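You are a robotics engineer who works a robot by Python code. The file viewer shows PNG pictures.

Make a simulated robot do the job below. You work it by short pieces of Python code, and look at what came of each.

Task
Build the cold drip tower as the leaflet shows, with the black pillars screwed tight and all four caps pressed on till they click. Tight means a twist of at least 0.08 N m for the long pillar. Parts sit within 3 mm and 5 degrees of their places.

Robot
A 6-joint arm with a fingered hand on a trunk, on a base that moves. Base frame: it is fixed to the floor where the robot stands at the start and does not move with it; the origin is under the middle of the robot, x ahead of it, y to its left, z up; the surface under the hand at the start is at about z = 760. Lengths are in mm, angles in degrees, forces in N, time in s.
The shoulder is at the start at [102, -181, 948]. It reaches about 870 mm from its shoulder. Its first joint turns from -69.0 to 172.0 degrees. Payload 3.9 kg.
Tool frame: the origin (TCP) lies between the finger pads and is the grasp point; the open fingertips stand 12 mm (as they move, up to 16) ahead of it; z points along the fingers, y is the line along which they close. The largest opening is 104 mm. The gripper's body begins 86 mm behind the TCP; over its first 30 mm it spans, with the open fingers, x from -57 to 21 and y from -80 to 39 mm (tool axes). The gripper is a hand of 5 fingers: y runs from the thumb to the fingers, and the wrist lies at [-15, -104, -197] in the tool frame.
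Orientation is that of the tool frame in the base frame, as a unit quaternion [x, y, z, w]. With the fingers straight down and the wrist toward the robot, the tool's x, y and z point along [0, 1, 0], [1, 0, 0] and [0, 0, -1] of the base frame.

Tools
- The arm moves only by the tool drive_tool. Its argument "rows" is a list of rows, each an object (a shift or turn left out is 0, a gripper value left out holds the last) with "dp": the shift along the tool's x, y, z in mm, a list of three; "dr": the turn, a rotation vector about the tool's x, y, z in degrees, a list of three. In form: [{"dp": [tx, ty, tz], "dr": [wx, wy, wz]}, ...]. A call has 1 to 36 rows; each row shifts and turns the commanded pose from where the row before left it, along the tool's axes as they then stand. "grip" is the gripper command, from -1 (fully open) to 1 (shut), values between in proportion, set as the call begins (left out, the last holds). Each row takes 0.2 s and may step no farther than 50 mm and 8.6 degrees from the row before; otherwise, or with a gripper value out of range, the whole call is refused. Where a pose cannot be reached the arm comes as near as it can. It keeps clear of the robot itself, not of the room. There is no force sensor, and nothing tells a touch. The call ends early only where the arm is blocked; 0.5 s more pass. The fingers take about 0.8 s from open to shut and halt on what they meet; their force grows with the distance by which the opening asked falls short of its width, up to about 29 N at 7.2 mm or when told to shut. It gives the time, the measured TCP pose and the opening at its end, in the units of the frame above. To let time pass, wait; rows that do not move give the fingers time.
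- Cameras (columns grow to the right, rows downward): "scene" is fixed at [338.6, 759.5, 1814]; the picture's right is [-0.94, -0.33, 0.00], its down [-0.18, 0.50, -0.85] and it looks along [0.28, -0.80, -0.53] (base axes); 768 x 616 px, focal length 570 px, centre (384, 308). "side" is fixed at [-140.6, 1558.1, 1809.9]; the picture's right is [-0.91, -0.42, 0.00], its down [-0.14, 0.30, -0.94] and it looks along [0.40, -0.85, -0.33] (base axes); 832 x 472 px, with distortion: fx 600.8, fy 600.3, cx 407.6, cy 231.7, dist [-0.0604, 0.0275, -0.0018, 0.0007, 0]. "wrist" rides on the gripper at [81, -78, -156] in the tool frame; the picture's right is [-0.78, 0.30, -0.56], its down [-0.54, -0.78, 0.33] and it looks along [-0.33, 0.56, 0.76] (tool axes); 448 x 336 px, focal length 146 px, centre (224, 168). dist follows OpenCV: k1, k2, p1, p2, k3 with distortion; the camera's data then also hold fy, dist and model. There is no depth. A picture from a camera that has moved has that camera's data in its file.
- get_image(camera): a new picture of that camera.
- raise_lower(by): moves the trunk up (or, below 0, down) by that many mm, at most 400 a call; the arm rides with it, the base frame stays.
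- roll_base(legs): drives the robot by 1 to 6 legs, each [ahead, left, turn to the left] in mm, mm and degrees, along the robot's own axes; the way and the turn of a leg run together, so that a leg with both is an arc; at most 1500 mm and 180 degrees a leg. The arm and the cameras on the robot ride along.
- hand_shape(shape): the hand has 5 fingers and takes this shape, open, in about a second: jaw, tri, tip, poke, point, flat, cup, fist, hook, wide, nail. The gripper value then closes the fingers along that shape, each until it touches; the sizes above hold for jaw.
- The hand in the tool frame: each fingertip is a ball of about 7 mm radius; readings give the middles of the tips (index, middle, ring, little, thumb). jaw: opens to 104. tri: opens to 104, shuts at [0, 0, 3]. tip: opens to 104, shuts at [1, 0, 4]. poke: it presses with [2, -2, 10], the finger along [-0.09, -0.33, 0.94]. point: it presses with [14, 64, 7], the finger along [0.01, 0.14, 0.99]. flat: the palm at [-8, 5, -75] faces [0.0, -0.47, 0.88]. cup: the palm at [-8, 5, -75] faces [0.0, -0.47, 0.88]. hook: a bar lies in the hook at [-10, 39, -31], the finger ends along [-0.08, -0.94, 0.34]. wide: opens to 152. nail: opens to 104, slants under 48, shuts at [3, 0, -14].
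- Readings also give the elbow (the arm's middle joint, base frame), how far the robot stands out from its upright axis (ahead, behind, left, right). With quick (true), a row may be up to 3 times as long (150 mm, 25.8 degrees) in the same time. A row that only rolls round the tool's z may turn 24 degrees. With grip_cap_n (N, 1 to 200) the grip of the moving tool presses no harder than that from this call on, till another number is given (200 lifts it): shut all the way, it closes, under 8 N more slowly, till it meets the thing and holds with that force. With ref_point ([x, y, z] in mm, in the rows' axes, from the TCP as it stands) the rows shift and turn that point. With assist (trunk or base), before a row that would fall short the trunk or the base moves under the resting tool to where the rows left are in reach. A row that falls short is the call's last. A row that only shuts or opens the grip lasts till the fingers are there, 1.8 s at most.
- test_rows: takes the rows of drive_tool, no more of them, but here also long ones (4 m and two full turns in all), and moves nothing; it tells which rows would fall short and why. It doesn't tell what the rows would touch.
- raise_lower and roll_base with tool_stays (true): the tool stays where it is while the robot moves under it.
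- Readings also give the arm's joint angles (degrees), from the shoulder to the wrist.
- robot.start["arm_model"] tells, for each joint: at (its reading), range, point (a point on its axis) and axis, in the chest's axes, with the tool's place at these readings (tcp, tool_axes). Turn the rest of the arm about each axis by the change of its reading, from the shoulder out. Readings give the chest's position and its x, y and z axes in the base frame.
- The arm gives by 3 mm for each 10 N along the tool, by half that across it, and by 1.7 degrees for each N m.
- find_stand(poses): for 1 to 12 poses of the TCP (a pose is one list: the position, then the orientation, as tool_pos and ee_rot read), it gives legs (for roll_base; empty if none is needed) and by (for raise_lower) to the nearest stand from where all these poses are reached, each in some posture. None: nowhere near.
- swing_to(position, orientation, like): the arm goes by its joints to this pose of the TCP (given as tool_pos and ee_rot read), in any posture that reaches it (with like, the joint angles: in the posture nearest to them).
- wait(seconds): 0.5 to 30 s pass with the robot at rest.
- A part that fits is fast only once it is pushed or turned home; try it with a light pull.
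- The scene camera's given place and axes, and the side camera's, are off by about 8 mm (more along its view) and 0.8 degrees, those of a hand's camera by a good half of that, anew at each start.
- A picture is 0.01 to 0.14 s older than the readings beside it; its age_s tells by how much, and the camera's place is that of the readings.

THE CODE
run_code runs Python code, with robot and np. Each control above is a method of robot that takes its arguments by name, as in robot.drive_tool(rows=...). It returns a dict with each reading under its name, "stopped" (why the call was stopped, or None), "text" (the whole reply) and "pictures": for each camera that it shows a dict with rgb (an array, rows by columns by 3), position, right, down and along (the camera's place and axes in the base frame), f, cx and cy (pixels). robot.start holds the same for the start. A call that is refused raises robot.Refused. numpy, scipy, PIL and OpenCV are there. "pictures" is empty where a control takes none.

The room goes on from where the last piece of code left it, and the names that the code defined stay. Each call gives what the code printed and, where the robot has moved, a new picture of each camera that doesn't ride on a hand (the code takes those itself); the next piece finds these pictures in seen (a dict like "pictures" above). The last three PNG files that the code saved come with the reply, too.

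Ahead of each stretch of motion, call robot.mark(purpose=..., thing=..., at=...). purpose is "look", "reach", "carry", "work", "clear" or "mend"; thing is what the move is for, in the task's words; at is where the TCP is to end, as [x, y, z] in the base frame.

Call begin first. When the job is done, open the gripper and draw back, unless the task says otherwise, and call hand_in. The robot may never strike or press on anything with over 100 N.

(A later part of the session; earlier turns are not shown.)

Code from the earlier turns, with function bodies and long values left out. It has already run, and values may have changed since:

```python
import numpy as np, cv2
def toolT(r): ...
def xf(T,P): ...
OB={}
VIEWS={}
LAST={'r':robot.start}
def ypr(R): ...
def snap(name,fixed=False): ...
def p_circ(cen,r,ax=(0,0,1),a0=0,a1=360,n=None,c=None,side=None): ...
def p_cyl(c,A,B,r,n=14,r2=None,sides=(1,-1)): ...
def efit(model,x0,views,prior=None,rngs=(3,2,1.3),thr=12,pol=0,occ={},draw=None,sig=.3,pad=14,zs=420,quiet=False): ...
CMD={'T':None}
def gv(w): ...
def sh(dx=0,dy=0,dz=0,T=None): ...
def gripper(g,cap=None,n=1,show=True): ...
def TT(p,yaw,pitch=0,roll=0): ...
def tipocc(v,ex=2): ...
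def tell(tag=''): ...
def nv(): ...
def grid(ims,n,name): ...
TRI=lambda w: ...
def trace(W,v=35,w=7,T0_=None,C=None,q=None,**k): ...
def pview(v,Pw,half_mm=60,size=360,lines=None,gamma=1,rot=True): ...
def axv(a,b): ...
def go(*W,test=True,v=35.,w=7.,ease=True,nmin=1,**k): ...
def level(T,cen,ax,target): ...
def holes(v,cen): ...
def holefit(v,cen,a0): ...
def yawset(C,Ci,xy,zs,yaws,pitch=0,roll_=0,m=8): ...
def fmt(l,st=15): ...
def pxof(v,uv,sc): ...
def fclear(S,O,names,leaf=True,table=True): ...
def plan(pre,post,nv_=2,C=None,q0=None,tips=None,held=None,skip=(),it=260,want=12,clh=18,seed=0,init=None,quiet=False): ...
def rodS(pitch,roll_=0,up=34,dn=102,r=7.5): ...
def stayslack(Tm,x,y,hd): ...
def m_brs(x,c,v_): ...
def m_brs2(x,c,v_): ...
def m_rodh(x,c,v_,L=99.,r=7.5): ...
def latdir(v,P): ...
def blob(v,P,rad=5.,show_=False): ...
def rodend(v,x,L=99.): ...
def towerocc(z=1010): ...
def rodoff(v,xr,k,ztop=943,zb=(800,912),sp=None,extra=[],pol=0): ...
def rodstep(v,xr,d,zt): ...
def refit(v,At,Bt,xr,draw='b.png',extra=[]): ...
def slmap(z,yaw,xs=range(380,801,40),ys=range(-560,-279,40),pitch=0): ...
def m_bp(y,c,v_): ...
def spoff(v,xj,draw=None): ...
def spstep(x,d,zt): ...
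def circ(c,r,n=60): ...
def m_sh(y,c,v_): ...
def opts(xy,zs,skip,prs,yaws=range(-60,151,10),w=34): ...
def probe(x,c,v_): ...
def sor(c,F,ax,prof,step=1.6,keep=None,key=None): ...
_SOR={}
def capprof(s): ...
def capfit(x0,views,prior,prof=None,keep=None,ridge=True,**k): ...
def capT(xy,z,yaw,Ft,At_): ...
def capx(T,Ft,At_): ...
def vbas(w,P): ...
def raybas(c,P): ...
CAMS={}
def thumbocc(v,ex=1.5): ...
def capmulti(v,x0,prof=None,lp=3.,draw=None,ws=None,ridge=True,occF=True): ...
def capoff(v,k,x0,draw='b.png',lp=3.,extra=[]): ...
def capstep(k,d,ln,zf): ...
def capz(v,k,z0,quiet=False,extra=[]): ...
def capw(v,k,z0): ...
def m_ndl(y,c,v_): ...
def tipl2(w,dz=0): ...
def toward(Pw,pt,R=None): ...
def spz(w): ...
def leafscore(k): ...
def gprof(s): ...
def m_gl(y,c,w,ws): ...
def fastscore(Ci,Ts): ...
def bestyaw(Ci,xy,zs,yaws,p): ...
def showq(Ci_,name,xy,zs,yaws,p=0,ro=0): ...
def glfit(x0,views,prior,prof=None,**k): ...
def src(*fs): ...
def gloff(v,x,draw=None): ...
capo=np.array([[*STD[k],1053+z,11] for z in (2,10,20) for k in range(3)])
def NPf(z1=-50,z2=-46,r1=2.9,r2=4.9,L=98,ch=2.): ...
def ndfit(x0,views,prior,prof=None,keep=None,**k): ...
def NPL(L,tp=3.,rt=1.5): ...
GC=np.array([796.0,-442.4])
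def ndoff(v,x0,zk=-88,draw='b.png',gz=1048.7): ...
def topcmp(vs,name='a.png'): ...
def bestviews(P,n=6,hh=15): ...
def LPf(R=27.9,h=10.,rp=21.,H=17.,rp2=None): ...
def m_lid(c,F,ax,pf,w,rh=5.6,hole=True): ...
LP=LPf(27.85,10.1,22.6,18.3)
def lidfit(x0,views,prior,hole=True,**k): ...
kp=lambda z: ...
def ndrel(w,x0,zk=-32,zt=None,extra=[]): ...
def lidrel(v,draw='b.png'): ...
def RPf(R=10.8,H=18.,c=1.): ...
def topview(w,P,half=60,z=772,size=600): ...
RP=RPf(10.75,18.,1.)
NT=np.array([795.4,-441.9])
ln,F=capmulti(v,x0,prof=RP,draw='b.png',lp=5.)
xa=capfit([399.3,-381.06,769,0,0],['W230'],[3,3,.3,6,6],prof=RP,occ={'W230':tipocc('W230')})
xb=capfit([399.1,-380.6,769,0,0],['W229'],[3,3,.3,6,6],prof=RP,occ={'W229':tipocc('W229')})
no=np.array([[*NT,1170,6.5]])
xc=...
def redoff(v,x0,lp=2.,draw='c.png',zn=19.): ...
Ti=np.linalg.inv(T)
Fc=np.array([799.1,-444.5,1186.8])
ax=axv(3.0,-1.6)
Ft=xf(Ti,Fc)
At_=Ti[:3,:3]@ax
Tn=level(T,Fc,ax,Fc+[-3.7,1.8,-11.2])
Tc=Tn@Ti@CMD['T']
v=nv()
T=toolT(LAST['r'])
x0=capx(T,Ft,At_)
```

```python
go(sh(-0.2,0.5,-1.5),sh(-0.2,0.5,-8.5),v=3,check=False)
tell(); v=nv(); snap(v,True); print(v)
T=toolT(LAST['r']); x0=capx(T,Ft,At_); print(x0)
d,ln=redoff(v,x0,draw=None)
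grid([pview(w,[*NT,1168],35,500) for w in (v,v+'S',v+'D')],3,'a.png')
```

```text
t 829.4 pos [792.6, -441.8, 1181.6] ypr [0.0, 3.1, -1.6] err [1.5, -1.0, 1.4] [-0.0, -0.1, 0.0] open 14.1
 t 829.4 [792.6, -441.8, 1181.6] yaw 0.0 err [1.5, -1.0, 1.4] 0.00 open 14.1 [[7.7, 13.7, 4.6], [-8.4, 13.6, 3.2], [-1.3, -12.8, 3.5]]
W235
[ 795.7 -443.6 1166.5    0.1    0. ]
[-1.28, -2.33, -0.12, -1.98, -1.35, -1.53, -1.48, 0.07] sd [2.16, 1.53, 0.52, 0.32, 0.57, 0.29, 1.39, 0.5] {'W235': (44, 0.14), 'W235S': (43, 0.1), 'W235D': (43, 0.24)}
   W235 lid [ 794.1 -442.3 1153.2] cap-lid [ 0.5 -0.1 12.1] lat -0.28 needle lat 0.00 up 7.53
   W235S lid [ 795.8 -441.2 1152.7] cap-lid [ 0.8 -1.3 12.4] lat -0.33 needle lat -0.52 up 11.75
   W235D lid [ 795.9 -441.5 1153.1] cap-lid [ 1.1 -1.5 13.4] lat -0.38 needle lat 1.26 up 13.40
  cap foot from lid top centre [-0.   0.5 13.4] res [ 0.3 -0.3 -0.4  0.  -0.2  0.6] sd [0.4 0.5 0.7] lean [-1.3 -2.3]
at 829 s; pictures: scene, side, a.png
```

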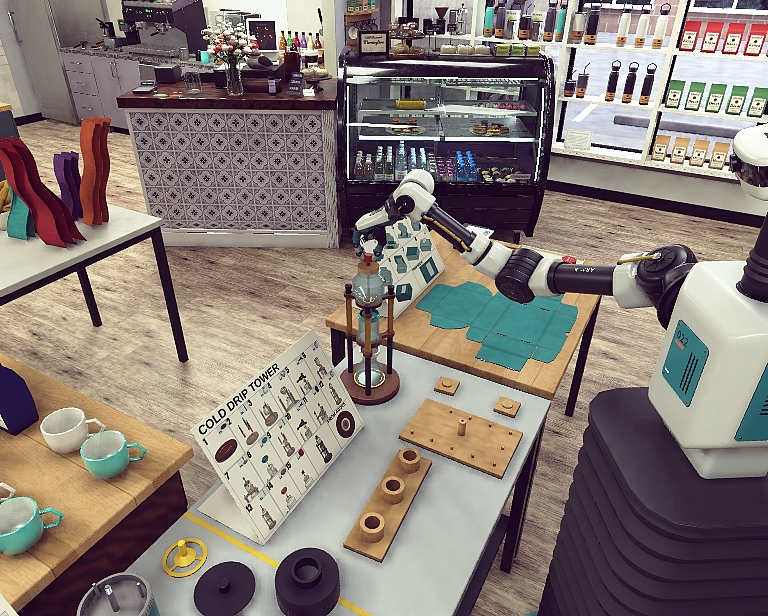

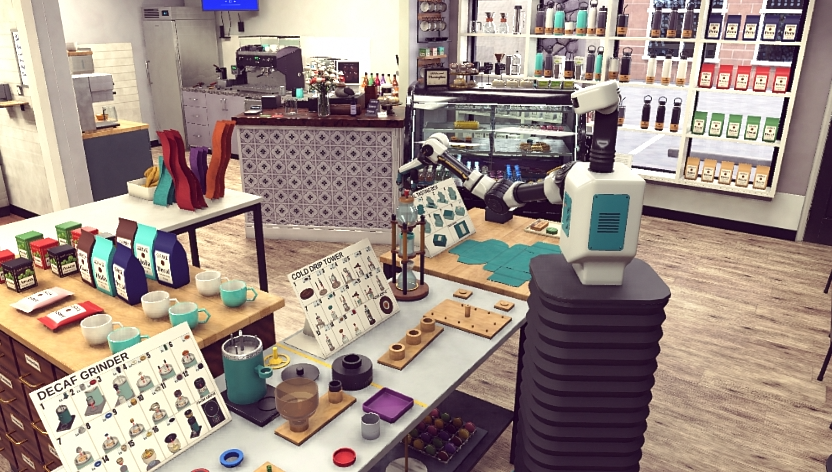

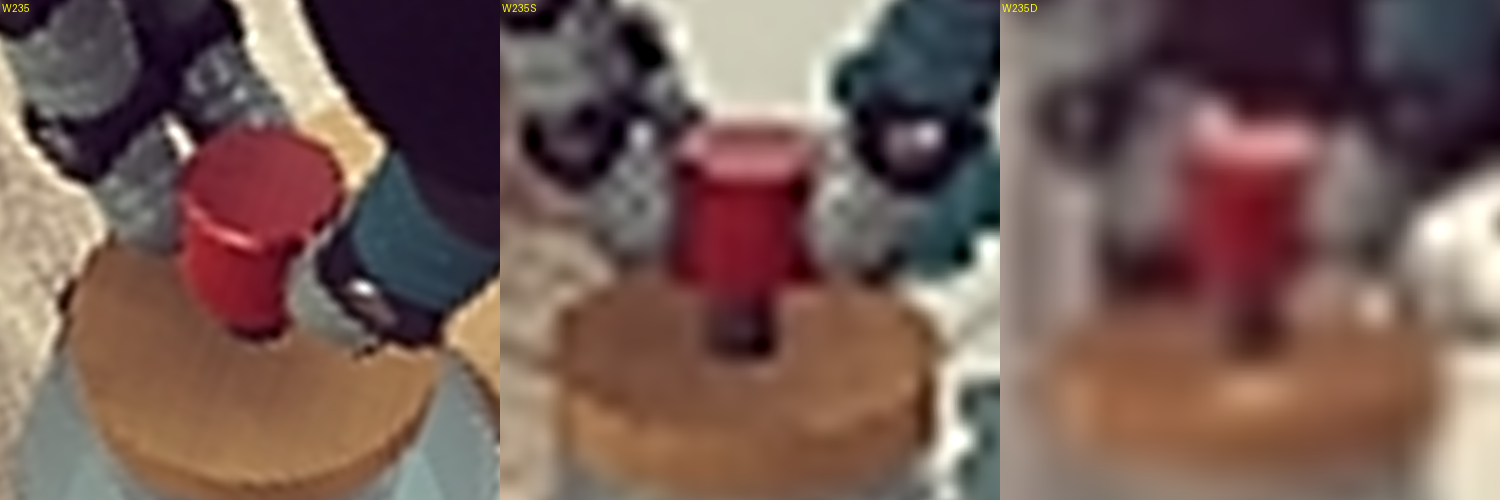

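```python
robot.mark(purpose='work',thing='red cap',at=[793,-442,1173])
def redh(v,z0,draw=None,extra=None):
    """height of the cap's foot over the lid's top, cap taken as upright"""
    out=[]; co=np.array([[*NT,1153.5+z0+z,13.] for z in (3,9,15)]); no=np.array([[*NT,z,7] for z in (1156,1160)])
    for w in (v,v+'S',v+'D'):
        L0=np.array([*NT,1153.5]); _SOR.clear()
        def m(y,c,w_):
            CAMS[w_]=c; u,t=raybas(c,L0); return m_lid(c,L0+u*y[0]+t*y[1],np.array([0,0,1.]),LP[2:],w_,hole=False)
        y=efit(m,[0,0],[w],prior=[3,3],thr=6,occ={w:np.vstack([tipocc(v),co,no])},quiet=True); u,t=raybas(CAMS[w],L0); g=L0+u*y[0]+t*y[1]; _SOR.clear()
        def m(y,c,w_):
            F=g+u*y[0]+[0,0,y[1]]; o=[sor(c,F,np.array([0,0,1.]),RP,step=1.1,key=w_)]
            if w_==v: o.append(p_circ(F+[0,0,17],10.75,c=c,side='near',a1=55,n=9))
            return o
        y=efit(m,[0,z0],[w],prior=[1.5,3],thr=6,rngs=(2.5,1.8,1.3,1.1),occ={w:tipocc(v)},quiet=True,draw=draw if w==v else None); out.append(y.round(2).tolist())
    print('  ',v,'cap [lat, foot over lid]: wrist, scene, side',out); return out
redh('W234',20.6); redh('W235',12.4)
go(sh(0,0,-6),v=3,check=False)
tell(); v=nv(); snap(v,True); print(v)
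redh(v,7.5,'b.png')
grid([pview(w,[*NT,1165],35,500) for w in (v,v+'S',v+'D')],3,'a.png')
```

```text
W234 cap [lat, foot over lid]: wrist, scene, side [[0.51, 21.31], [0.39, 20.79], [5.38, 18.2]]
   W235 cap [lat, foot over lid]: wrist, scene, side [[0.36, 12.98], [-0.16, 13.2], [-0.3, 13.75]]
t 830.6 pos [792.0, -441.2, 1177.3] ypr [-0.0, 3.2, -1.5] err [0.9, -0.4, 3.1] [0.1, -0.2, -0.1] open 14.1
 t 830.6 [792.0, -441.2, 1177.3] yaw -0.0 err [0.9, -0.4, 3.1] -0.08 open 14.1 [[7.7, 13.7, 4.6], [-9.7, 12.8, 3.0], [-0.9, -13.9, 3.1]]
W236
   W236 cap [lat, foot over lid]: wrist, scene, side [[-0.19, 9.73], [-0.26, 9.34], [1.71, 9.8]]
at 831 s; pictures: scene, side, b.png, a.png
```

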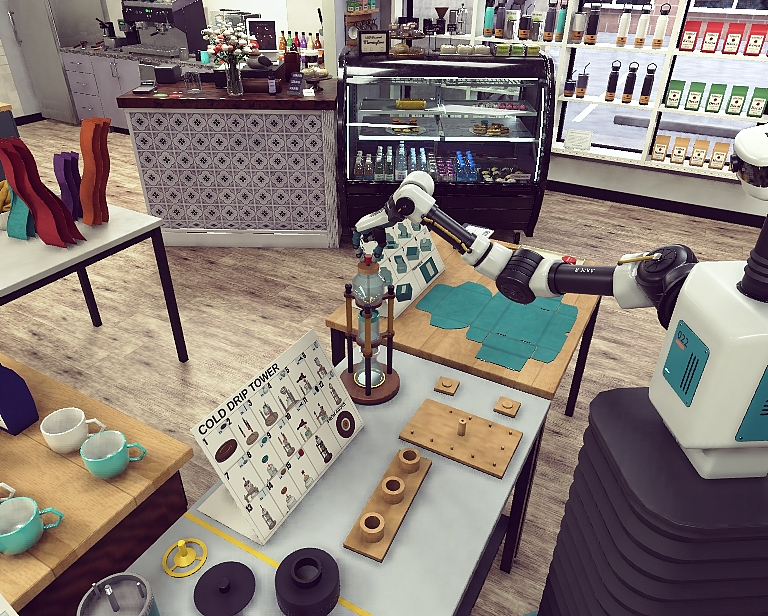

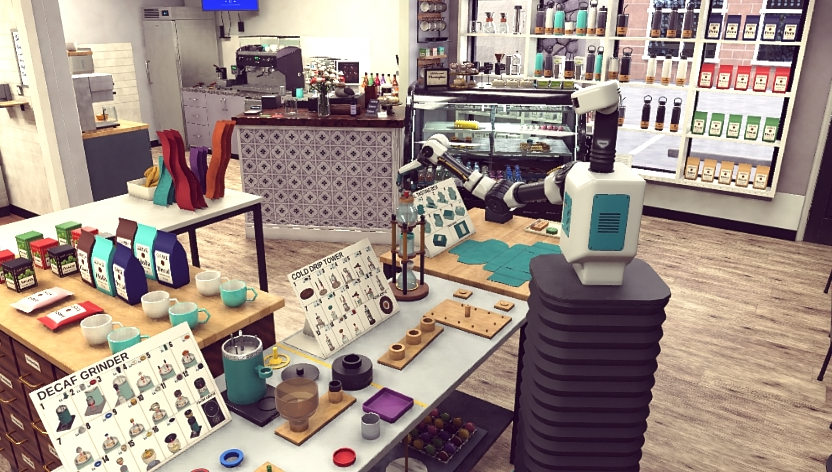

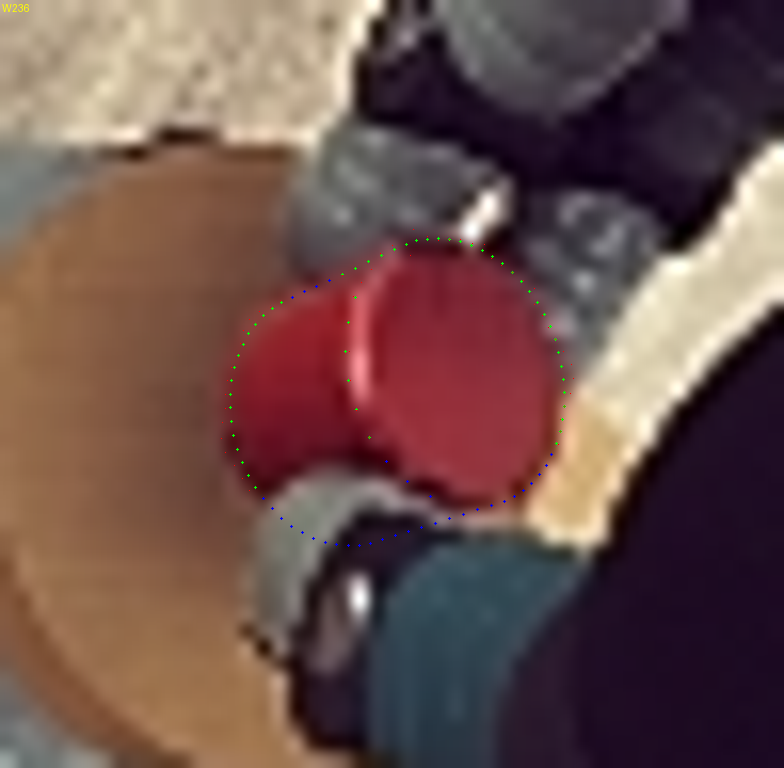

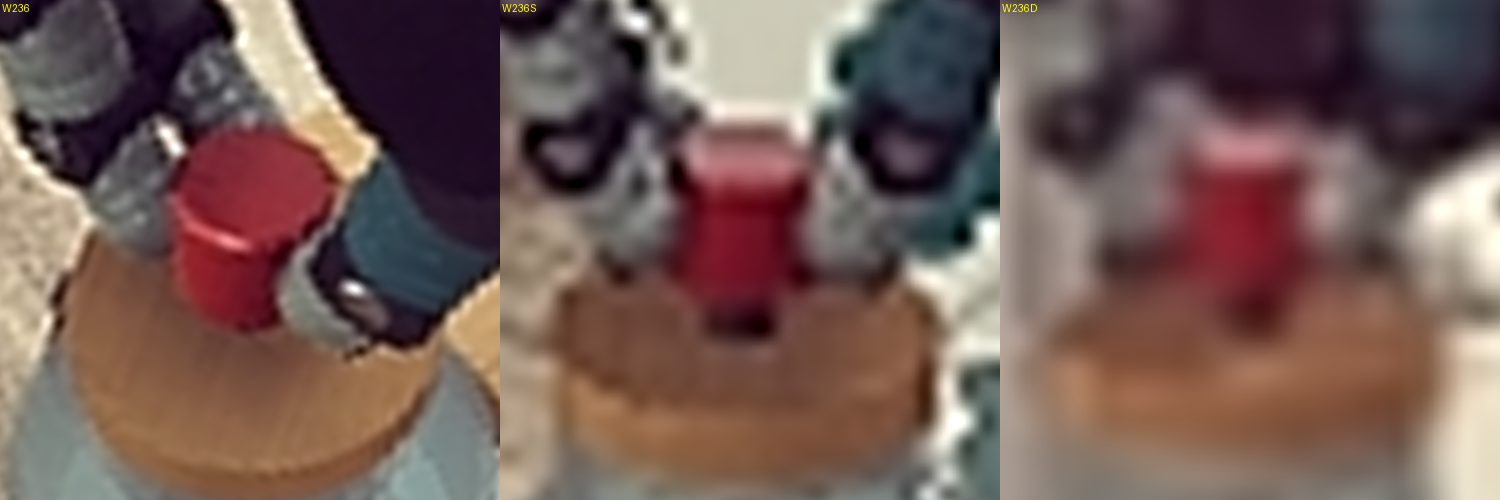

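```python
go(sh(0,0,-6),v=2.5,grip=1,cap=17,check=False)
tell(); v=nv(); snap(v,True); print(v)
redh(v,8.5,'b.png')
grid([pview(w,[*NT,1165],35,500) for w in (v,v+'S',v+'D')],3,'a.png')
```

```text
t 831.7 pos [792.1, -440.6, 1175.0] ypr [-0.0, 3.6, -1.8] err [1.0, 0.2, 6.8] [-0.2, -0.6, -0.1] open 14.1
 t 831.7 [792.1, -440.6, 1175.0] yaw -0.0 err [1.0, 0.2, 6.8] -0.08 open 14.1 [[9.0, 12.8, 3.9], [-9.6, 13.9, 2.5], [-0.6, -13.2, 3.6]]
W237
   W237 cap [lat, foot over lid]: wrist, scene, side [[1.08, 8.26], [1.44, 8.39], [-0.62, 9.2]]
at 832 s; pictures: scene, side, b.png, a.png
```

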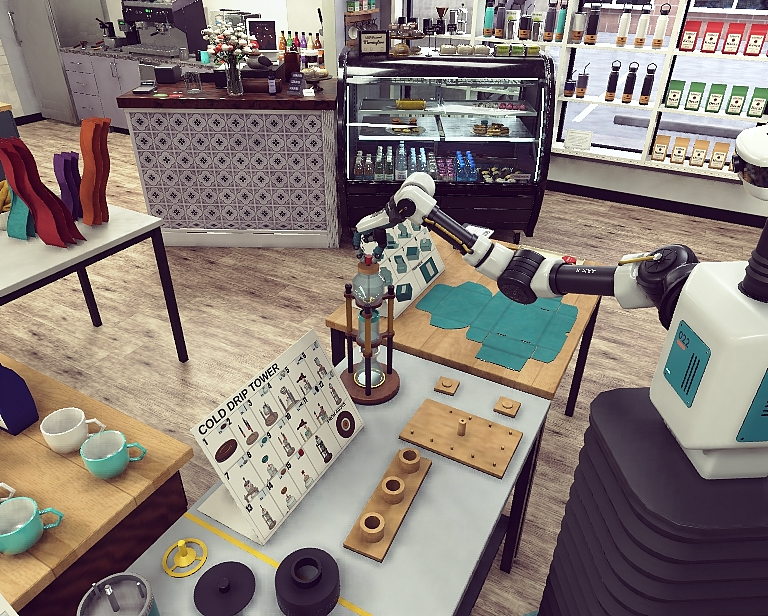

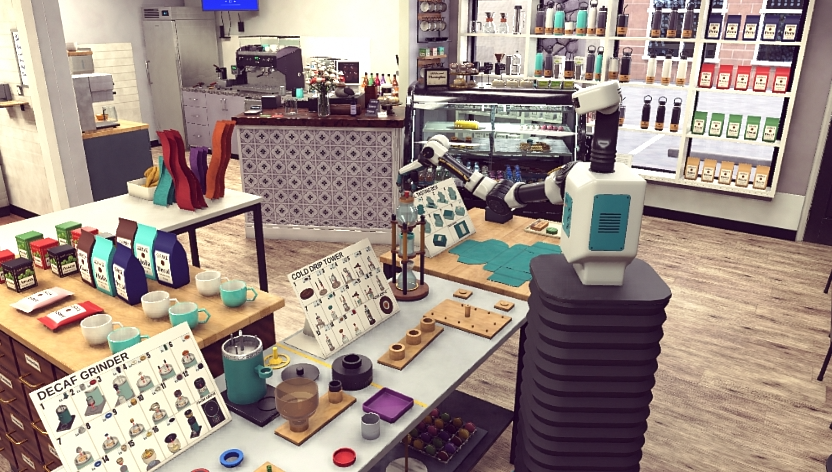

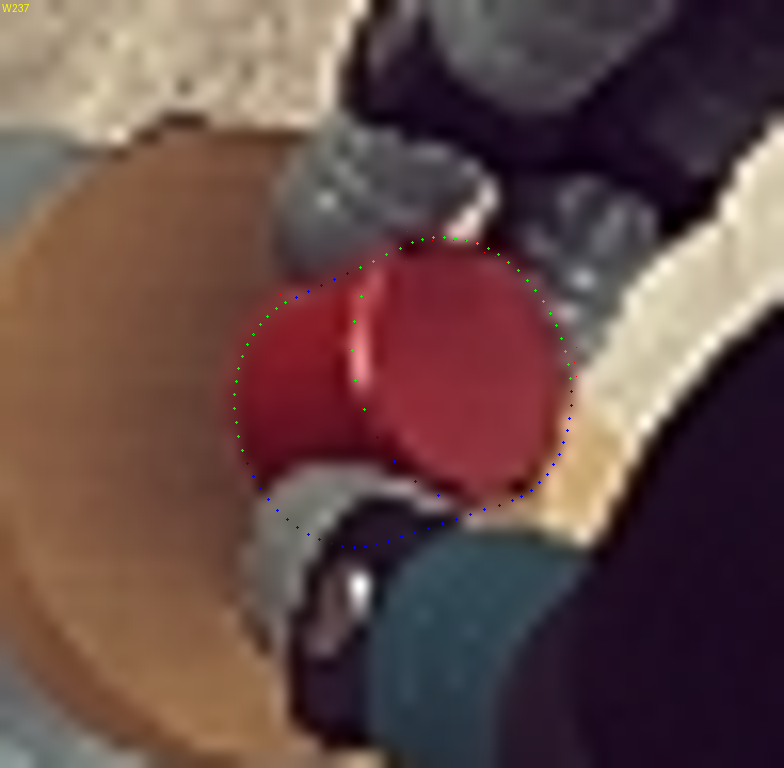

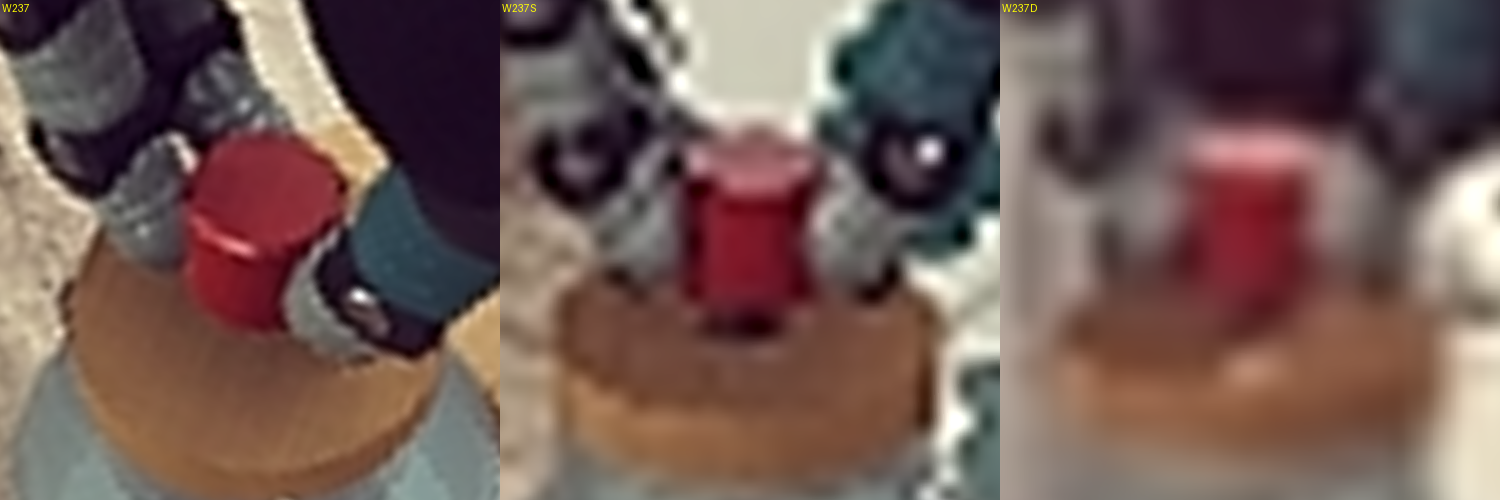

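```python
go(sh(0,0,-2.5),v=2,nmin=2,check=False)
tell(); v=nv(); snap(v,True); redh(v,8.3)
go(sh(0,0,8.3),v=4,check=False)
tell(); v=nv(); snap(v,True); print(v); vun=v
redh(v,8.3,'b.png')
grid([pview(w,[*NT,1165],35,500) for w in (v,v+'S',v+'D')]+[pview(w,[*NT,1115],55,500) for w in (v,v+'S',v+'D')],3,'a.png')
```

```text
t 832.4 pos [790.6, -440.4, 1175.6] ypr [0.1, 3.6, -1.7] err [-0.5, 0.4, 9.9] [-0.1, -0.6, 0.1] open 14.5
 t 832.4 [790.6, -440.4, 1175.6] yaw 0.1 err [-0.5, 0.4, 9.9] 0.09 open 14.5 [[9.0, 12.8, 3.9], [-9.6, 13.9, 2.5], [-0.2, -13.3, 2.2]]
   W238 cap [lat, foot over lid]: wrist, scene, side [[0.19, 7.84], [0.88, 7.91], [0.2, 9.03]]
t 833.4 pos [792.3, -441.3, 1176.6] ypr [0.0, 3.1, -1.6] err [1.2, -0.5, 2.6] [-0.0, -0.1, 0.0] open 14.2
 t 833.4 [792.3, -441.3, 1176.6] yaw 0.0 err [1.2, -0.5, 2.6] 0.00 open 14.2 [[9.8, 13.4, 3.9], [-9.6, 13.9, 2.5], [-0.2, -13.3, 2.2]]
W239
   W239 cap [lat, foot over lid]: wrist, scene, side [[-0.52, 8.64], [-1.05, 8.79], [0.18, 9.7]]
at 834 s; pictures: scene, side, b.png, a.png
```

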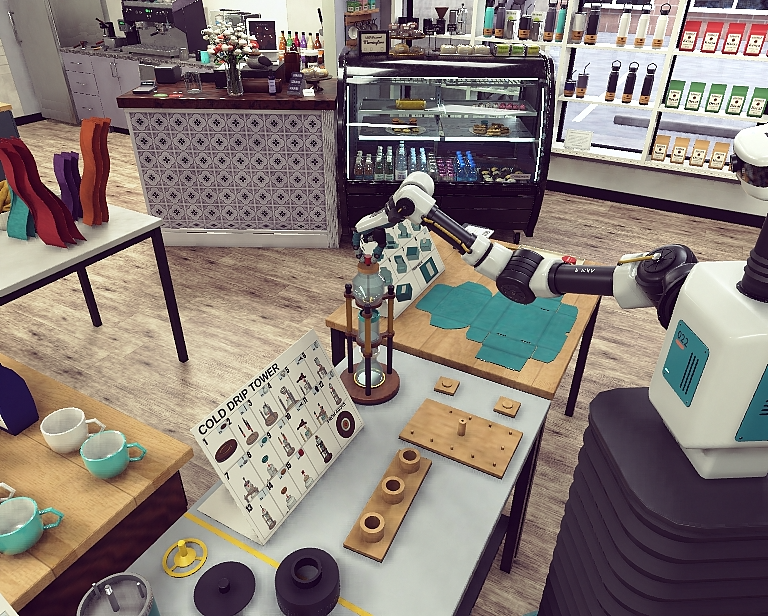

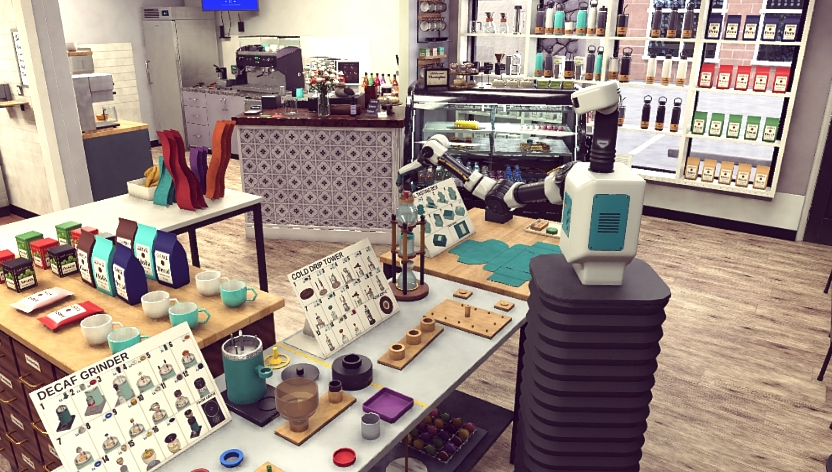

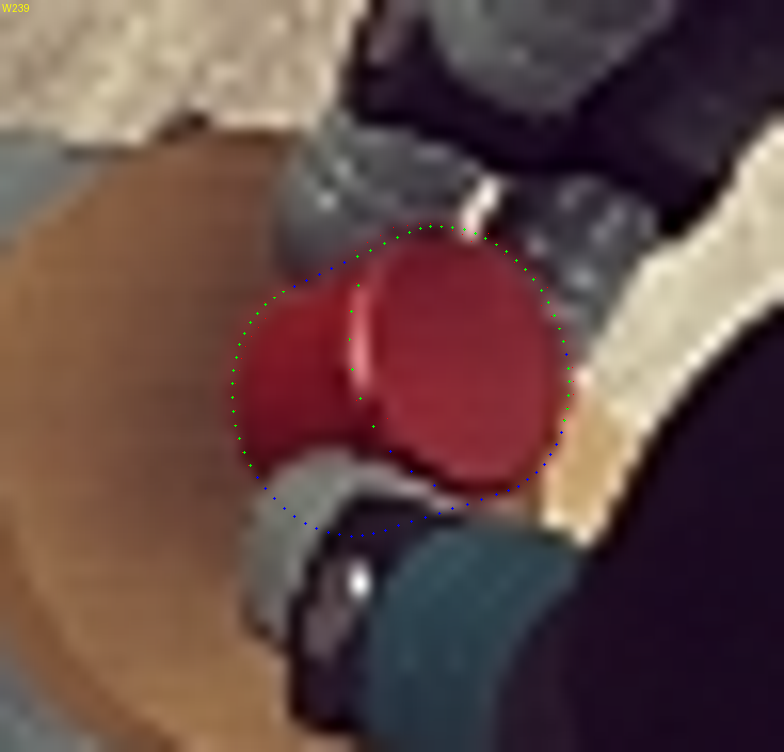

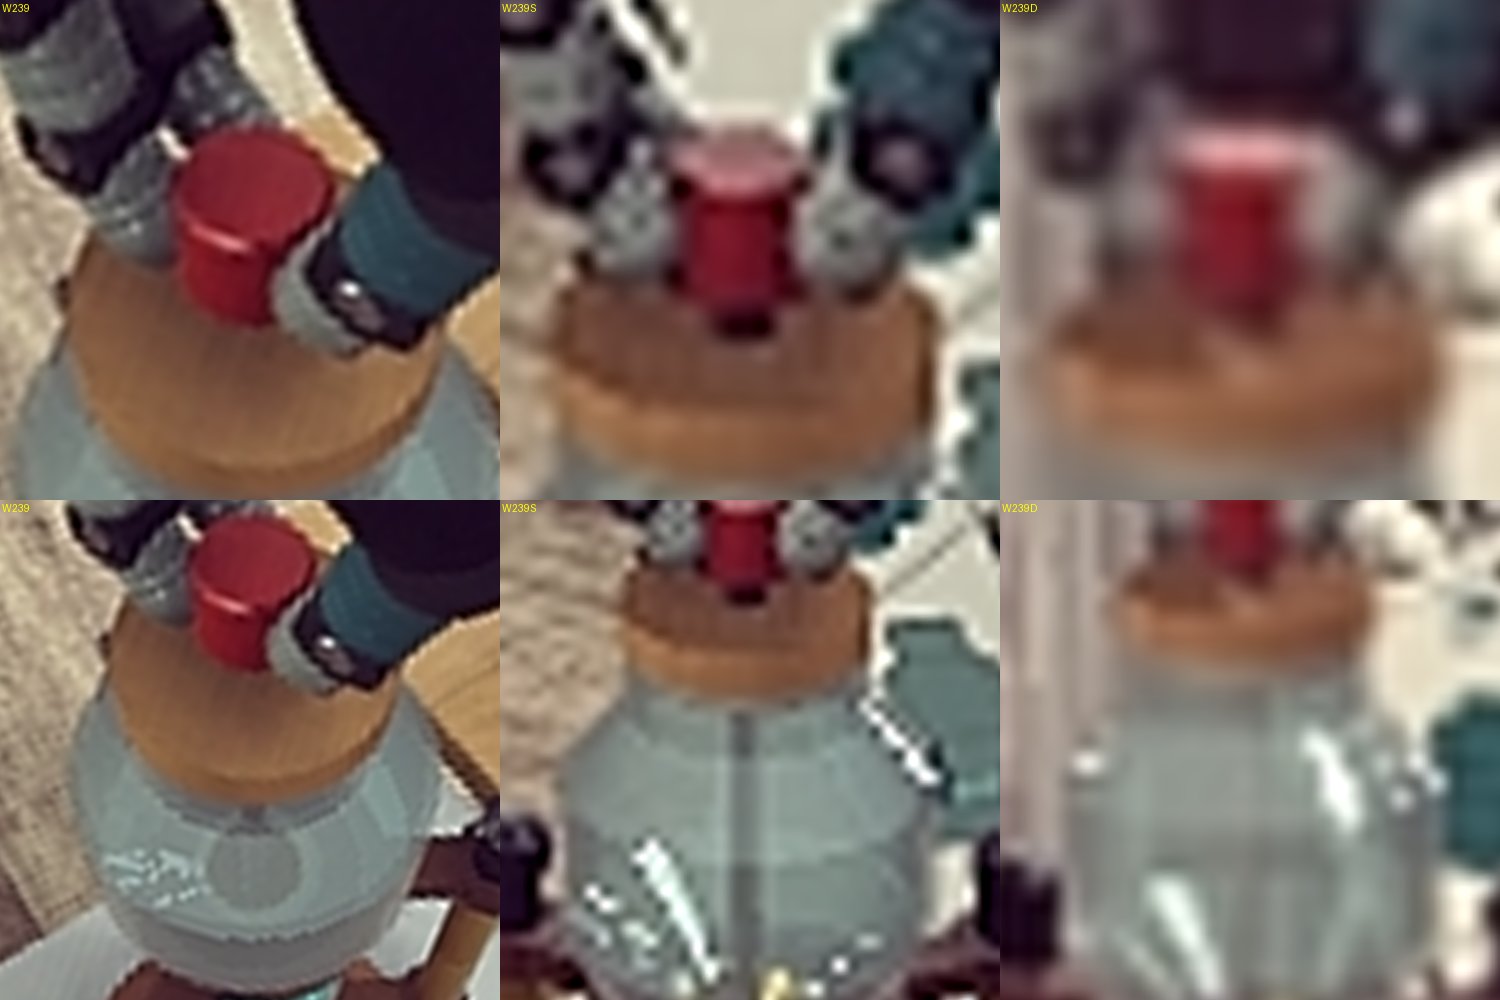

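```python
go(sh(0,0,14.5),v=4,check=False)
tell(); v=nv(); snap(v,True); print(v)
redh(v,21.)
grid([pview(w,[*NT,1170],35,500) for w in (v,v+'S',v+'D')]+[pview(w,[*NT,1170],35,500) for w in ('W234','W234S','W234D')],3,'a.png')
grid([pview(w,[*NT,1030],35,500) for w in (vun+'D',v+'D',vun+'S',v+'S')],2,'b.png')
```

```text
t 835.0 pos [792.4, -441.0, 1190.5] ypr [0.1, 3.1, -1.6] err [1.3, -0.2, 2.0] [-0.0, -0.1, 0.1] open 13.9
 t 835.0 [792.4, -441.0, 1190.5] yaw 0.1 err [1.3, -0.2, 2.0] 0.08 open 13.9 [[8.2, 13.9, 4.2], [-9.2, 12.8, 2.8], [-0.2, -13.3, 2.2]]
W240
   W240 cap [lat, foot over lid]: wrist, scene, side [[0.32, 21.73], [1.01, 20.75], [4.87, 16.49]]
at 835 s; pictures: scene, side, a.png, b.png
```

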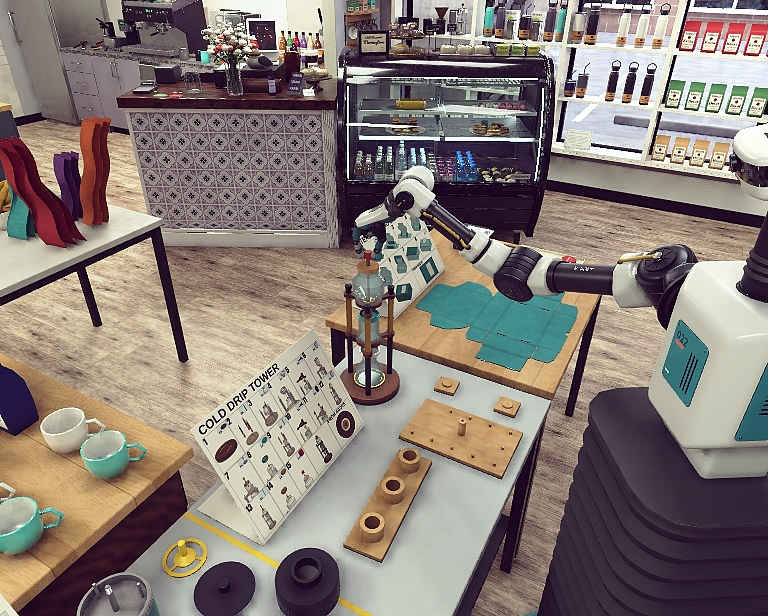

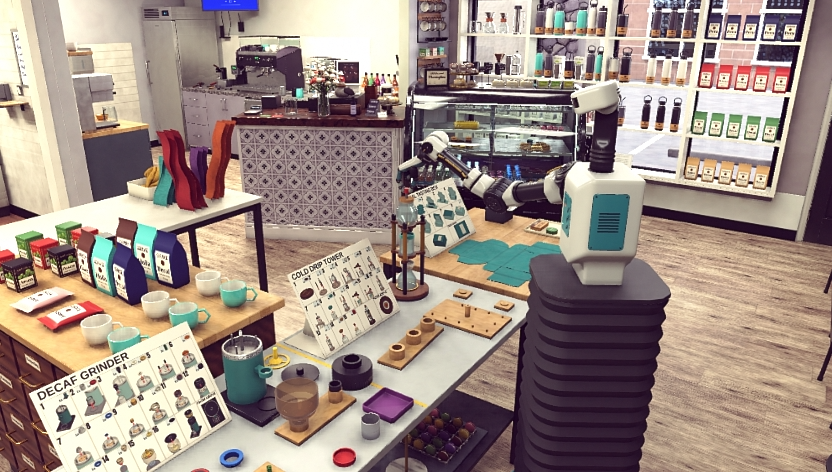

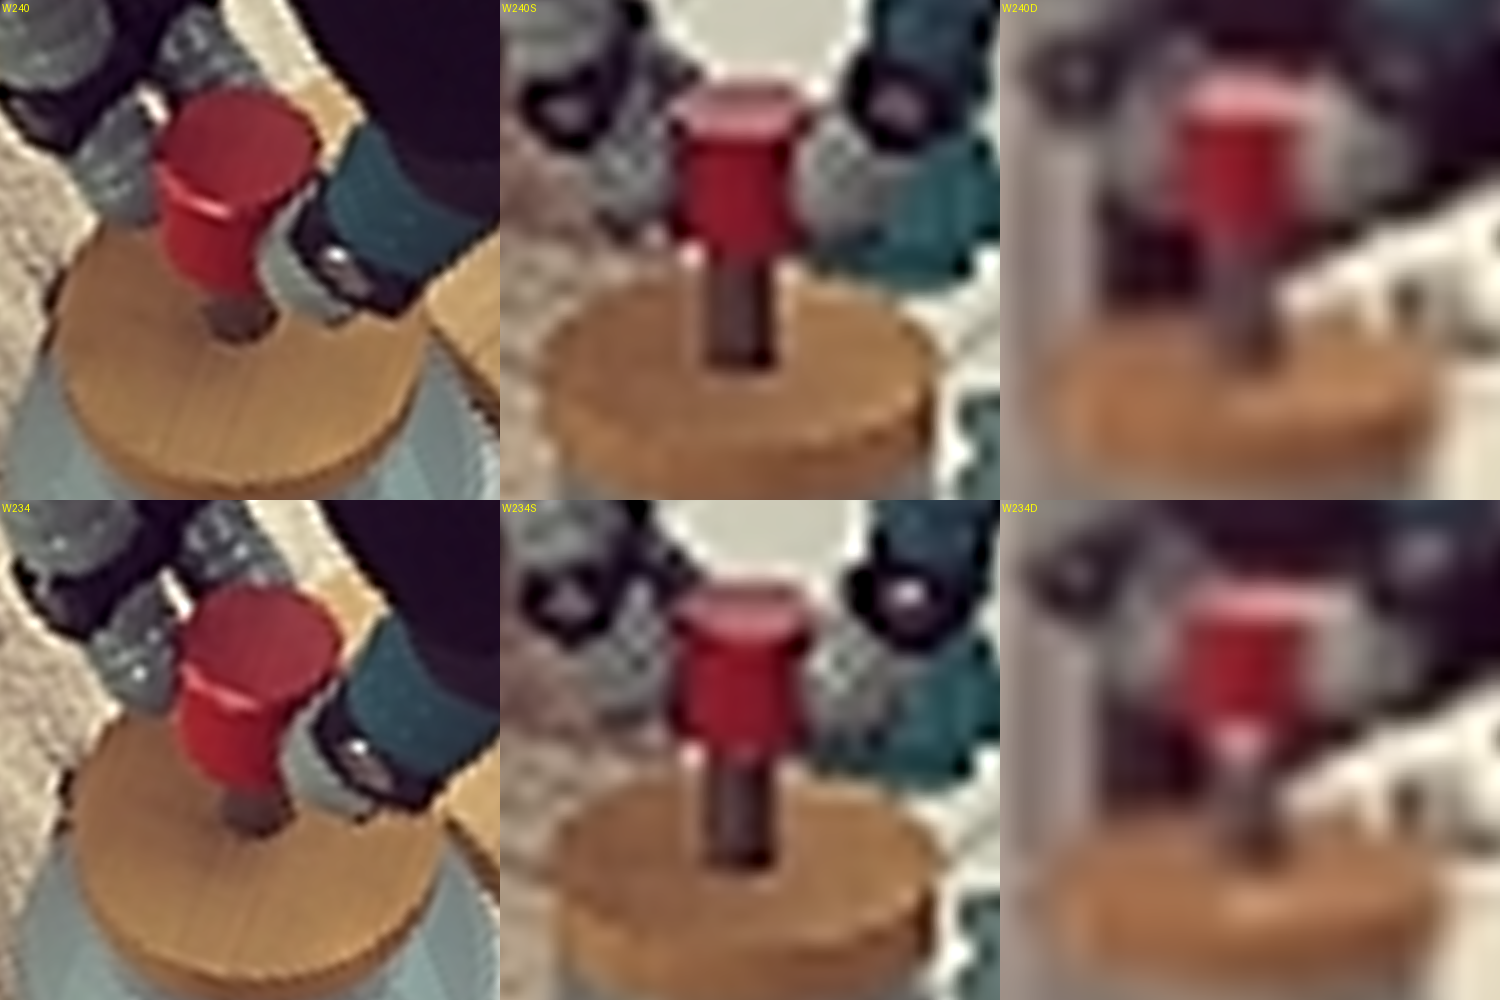

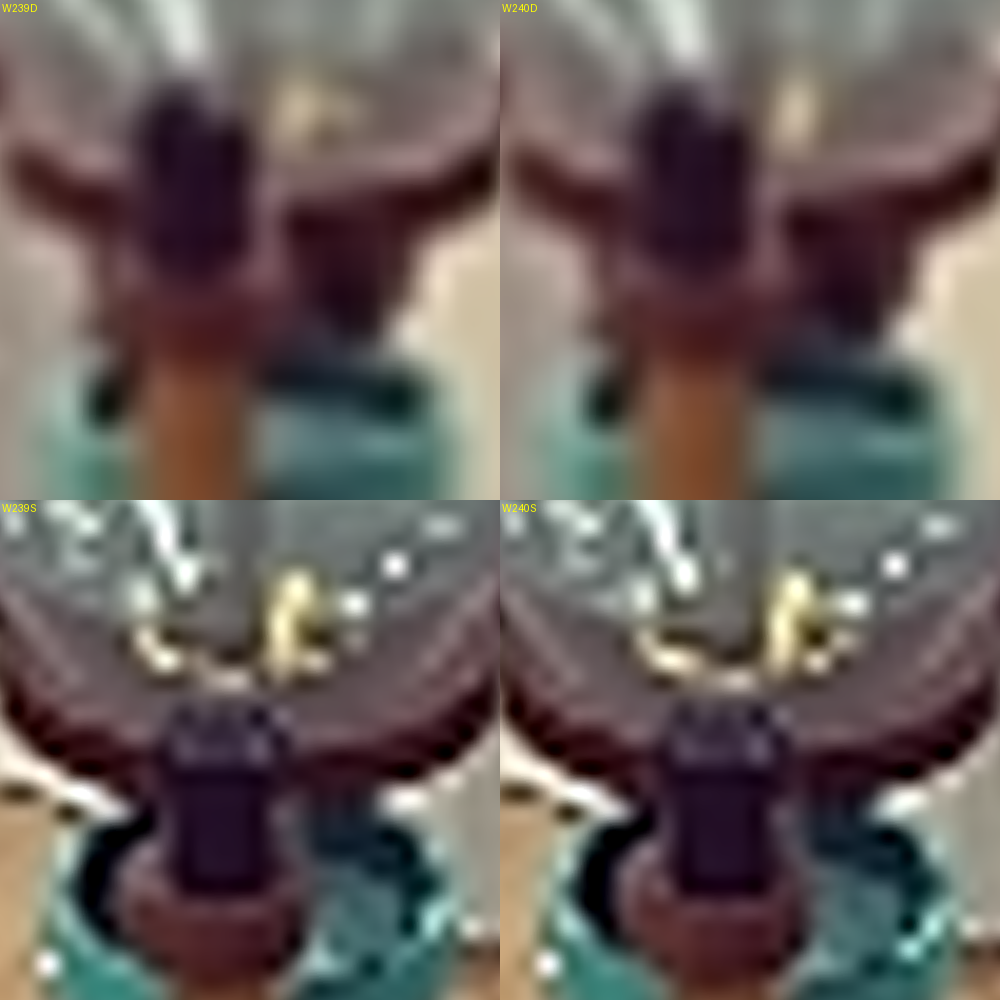

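```python
def lidchk(v,z0):
    ws=[v,v+'S',v+'D']; co=np.array([[*NT,1153.5+z0+z,13.] for z in (3,9,15)]+[[*NT,z,7] for z in (1156,1162,1168)])
    oc={w:np.vstack([tipocc(v),co]) for w in ws}; _SOR.clear()
    def m(y,c,w): return m_lid(c,np.array(y[:3]),axv(y[3],y[4]),LP[2:],w,hole=False)
    print(v,'lid'); y=efit(m,[*NT,1153.5,0,0],ws[1:],prior=[2,1,3,3,2],thr=6,occ=oc)
    lo=np.array([[*NT+14*np.array([np.cos(a),np.sin(a)]),1146,17] for a in np.arange(8)*np.pi/4])
    g=glfit([*GC,1049,0,0],ws[1:],[2,1,2,2,1],occ={w:np.vstack([oc[w],capo,lo]) for w in ws}); return y,g
for w,z0 in (('W234',21),('W239',9),('W240',21.5)): lidchk(w,z0)
go(sh(0,0,-14.2),v=4,check=False)
tell(); v=nv(); snap(v,True); print(v)
redh(v,8.7); lidchk(v,9)
grid([pview(w,[*NT,1160],40,500) for w in (v,v+'S',v+'D')]+[pview(w,[*NT,1160],40,500) for w in ('W239','W239S','W239D')],3,'a.png')
```

```text
W234 lid
[796.01, -441.88, 1152.78, -0.96, 0.46] sd [0.55, 1.2, 0.63, 0.87, 0.82] {'W234S': (85, 0.17), 'W234D': (85, 0.27)}
[795.22, -441.56, 1044.56, 0.94, -1.18] sd [0.92, 1.77, 1.04, 0.75, 1.36] {'W234S': (82, 0.36), 'W234D': (88, 0.39)}
W239 lid
[795.97, -442.13, 1152.03, -2.92, -0.54] sd [0.59, 1.31, 0.71, 1.22, 1.17] {'W239S': (74, 0.23), 'W239D': (83, 0.27)}
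[795.44, -442.12, 1044.12, 0.93, -1.58] sd [0.89, 1.35, 0.95, 1.01, 1.49] {'W239S': (80, 0.36), 'W239D': (88, 0.36)}
W240 lid
[796.54, -441.63, 1152.87, -0.68, 0.47] sd [0.56, 1.24, 0.64, 0.86, 0.87] {'W240S': (82, 0.17), 'W240D': (84, 0.24)}
[795.33, -441.55, 1044.53, 0.78, -1.36] sd [0.98, 1.79, 1.09, 0.95, 1.47] {'W240S': (84, 0.45), 'W240D': (88, 0.39)}
t 836.3 pos [792.5, -440.9, 1175.8] ypr [0.0, 3.1, -1.6] err [1.4, -0.1, 1.5] [-0.0, -0.1, 0.0] open 13.8
 t 836.3 [792.5, -440.9, 1175.8] yaw 0.0 err [1.4, -0.1, 1.5] 0.00 open 13.8 [[8.2, 13.9, 4.2], [-9.2, 12.8, 2.8], [-0.2, -13.3, 2.2]]
W241
   W241 cap [lat, foot over lid]: wrist, scene, side [[0.65, 8.37], [0.37, 8.25], [0.42, 9.54]]
W241 lid
[796.47, -441.72, 1152.21, -1.78, -1.58] sd [0.59, 1.29, 0.7, 1.05, 1.1] {'W241S': (75, 0.21), 'W241D': (80, 0.2)}
[795.33, -441.89, 1043.7, 1.62, -3.19] sd [0.92, 1.47, 0.94, 0.96, 1.2] {'W241S': (79, 0.28), 'W241D': (86, 0.31)}
at 836 s; pictures: scene, side, a.png
```

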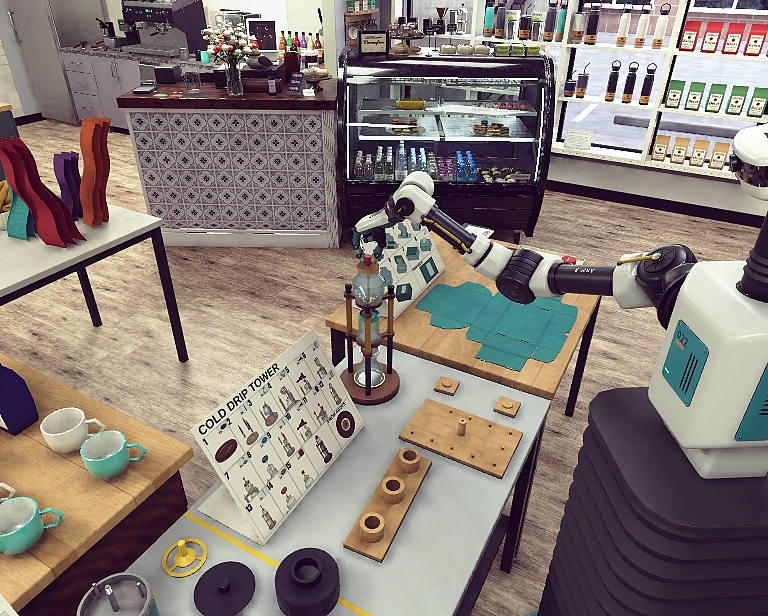

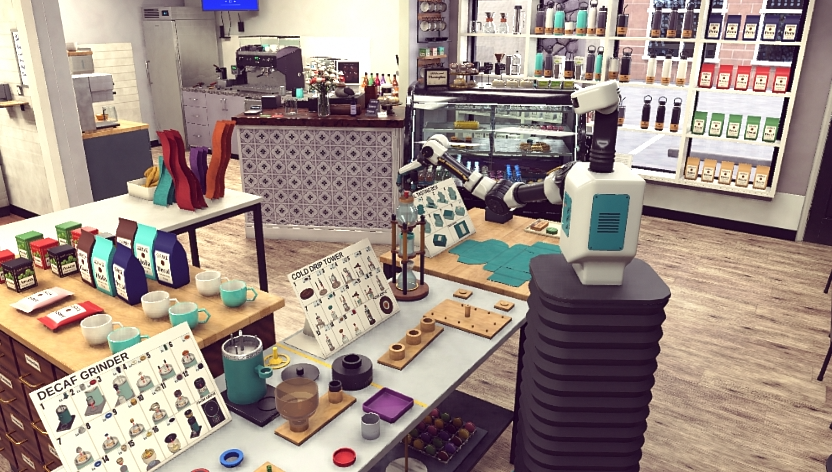

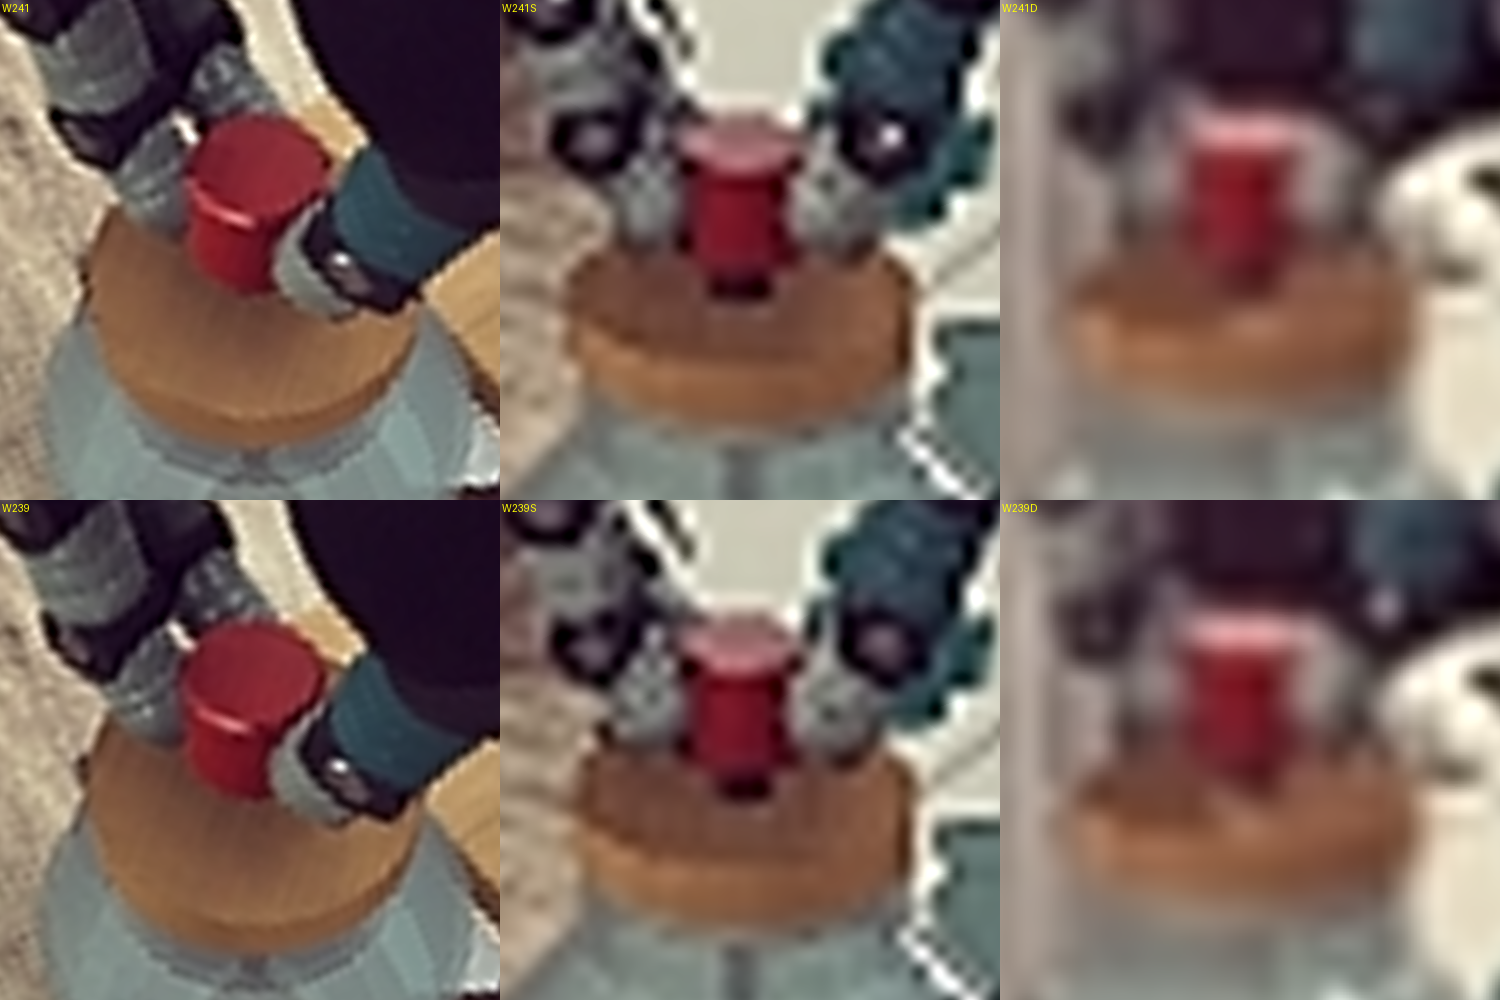

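```python
OB['redT']=[*NT,11.,1180.]
Tup=TT((793,-441,1222),0); Te=TT((690,-400,1215),0)
print(trace([Tup,TT((750,-425,1228),0),Te],tips=TRI(80)))
robot.mark(purpose='clear',thing='red cap',at=[690,-400,1215])
gripper(gv(46))
go(Tup,grip=gv(80),v=20,check=False)
v=nv(); snap(v,True); print(v); vtop=v
redh(v,8.4,'b.png'); lidchk(v,8.4)
x=capfit([*NT,1161.8,0,0],[v,v+'S',v+'D'],[2,2,2,4,4],prof=RP,occ={w:tipocc(v) for w in (v,v+'S',v+'D')},draw='b.png')
grid([pview(w,[*NT,1140],70,500) for w in (v,v+'S',v+'D')],3,'a.png')
```

```text
sim: n 6 ik True margin 21 elbow 59 arm 180 redT hand 26 redT  qend [19.0, 77.0, 0.0, 103.0, 60.0, -81.0, 33.0]
   [(47, 64, -84), (50, 74, -93), (68, 98, -87)]
(np.True_, np.float64(179.50336826761352), np.float64(26.273326768313872), array([ 18.9,  76.7,   0. , 102.5,  60.4, -80.5,  33.3]))
t 837.8 pos [792.4, -440.6, 1175.3] ypr [0.0, 3.0, -1.5] err [1.3, 0.2, 1.0] [0.1, 0.0, 0.0] open 46.2
t 839.0 pos [794.6, -440.3, 1222.1] ypr [0.2, 0.2, -0.2] err [1.6, 0.7, 0.1] [-0.2, -0.2, 0.2] open 80.0
W242
   W242 cap [lat, foot over lid]: wrist, scene, side [[0.45, 7.07], [0.79, 8.07], [1.06, 8.79]]
W242 lid
[796.6, -441.78, 1152.94, -1.36, 0.74] sd [0.57, 1.27, 0.66, 1.05, 1.11] {'W242S': (75, 0.22), 'W242D': (85, 0.31)}
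[795.27, -441.7, 1044.33, 1.07, -1.69] sd [0.93, 1.64, 1.06, 1.0, 1.51] {'W242S': (78, 0.31), 'W242D': (88, 0.43)}
[794.44, -441.15, 1161.62, -0.93, 0.85] sd [0.38, 0.42, 0.35, 1.79, 1.58] {'W242': (72, 0.26), 'W242S': (76, 0.3), 'W242D': (74, 0.21)}
at 839 s; pictures: scene, side, b.png, a.png
```

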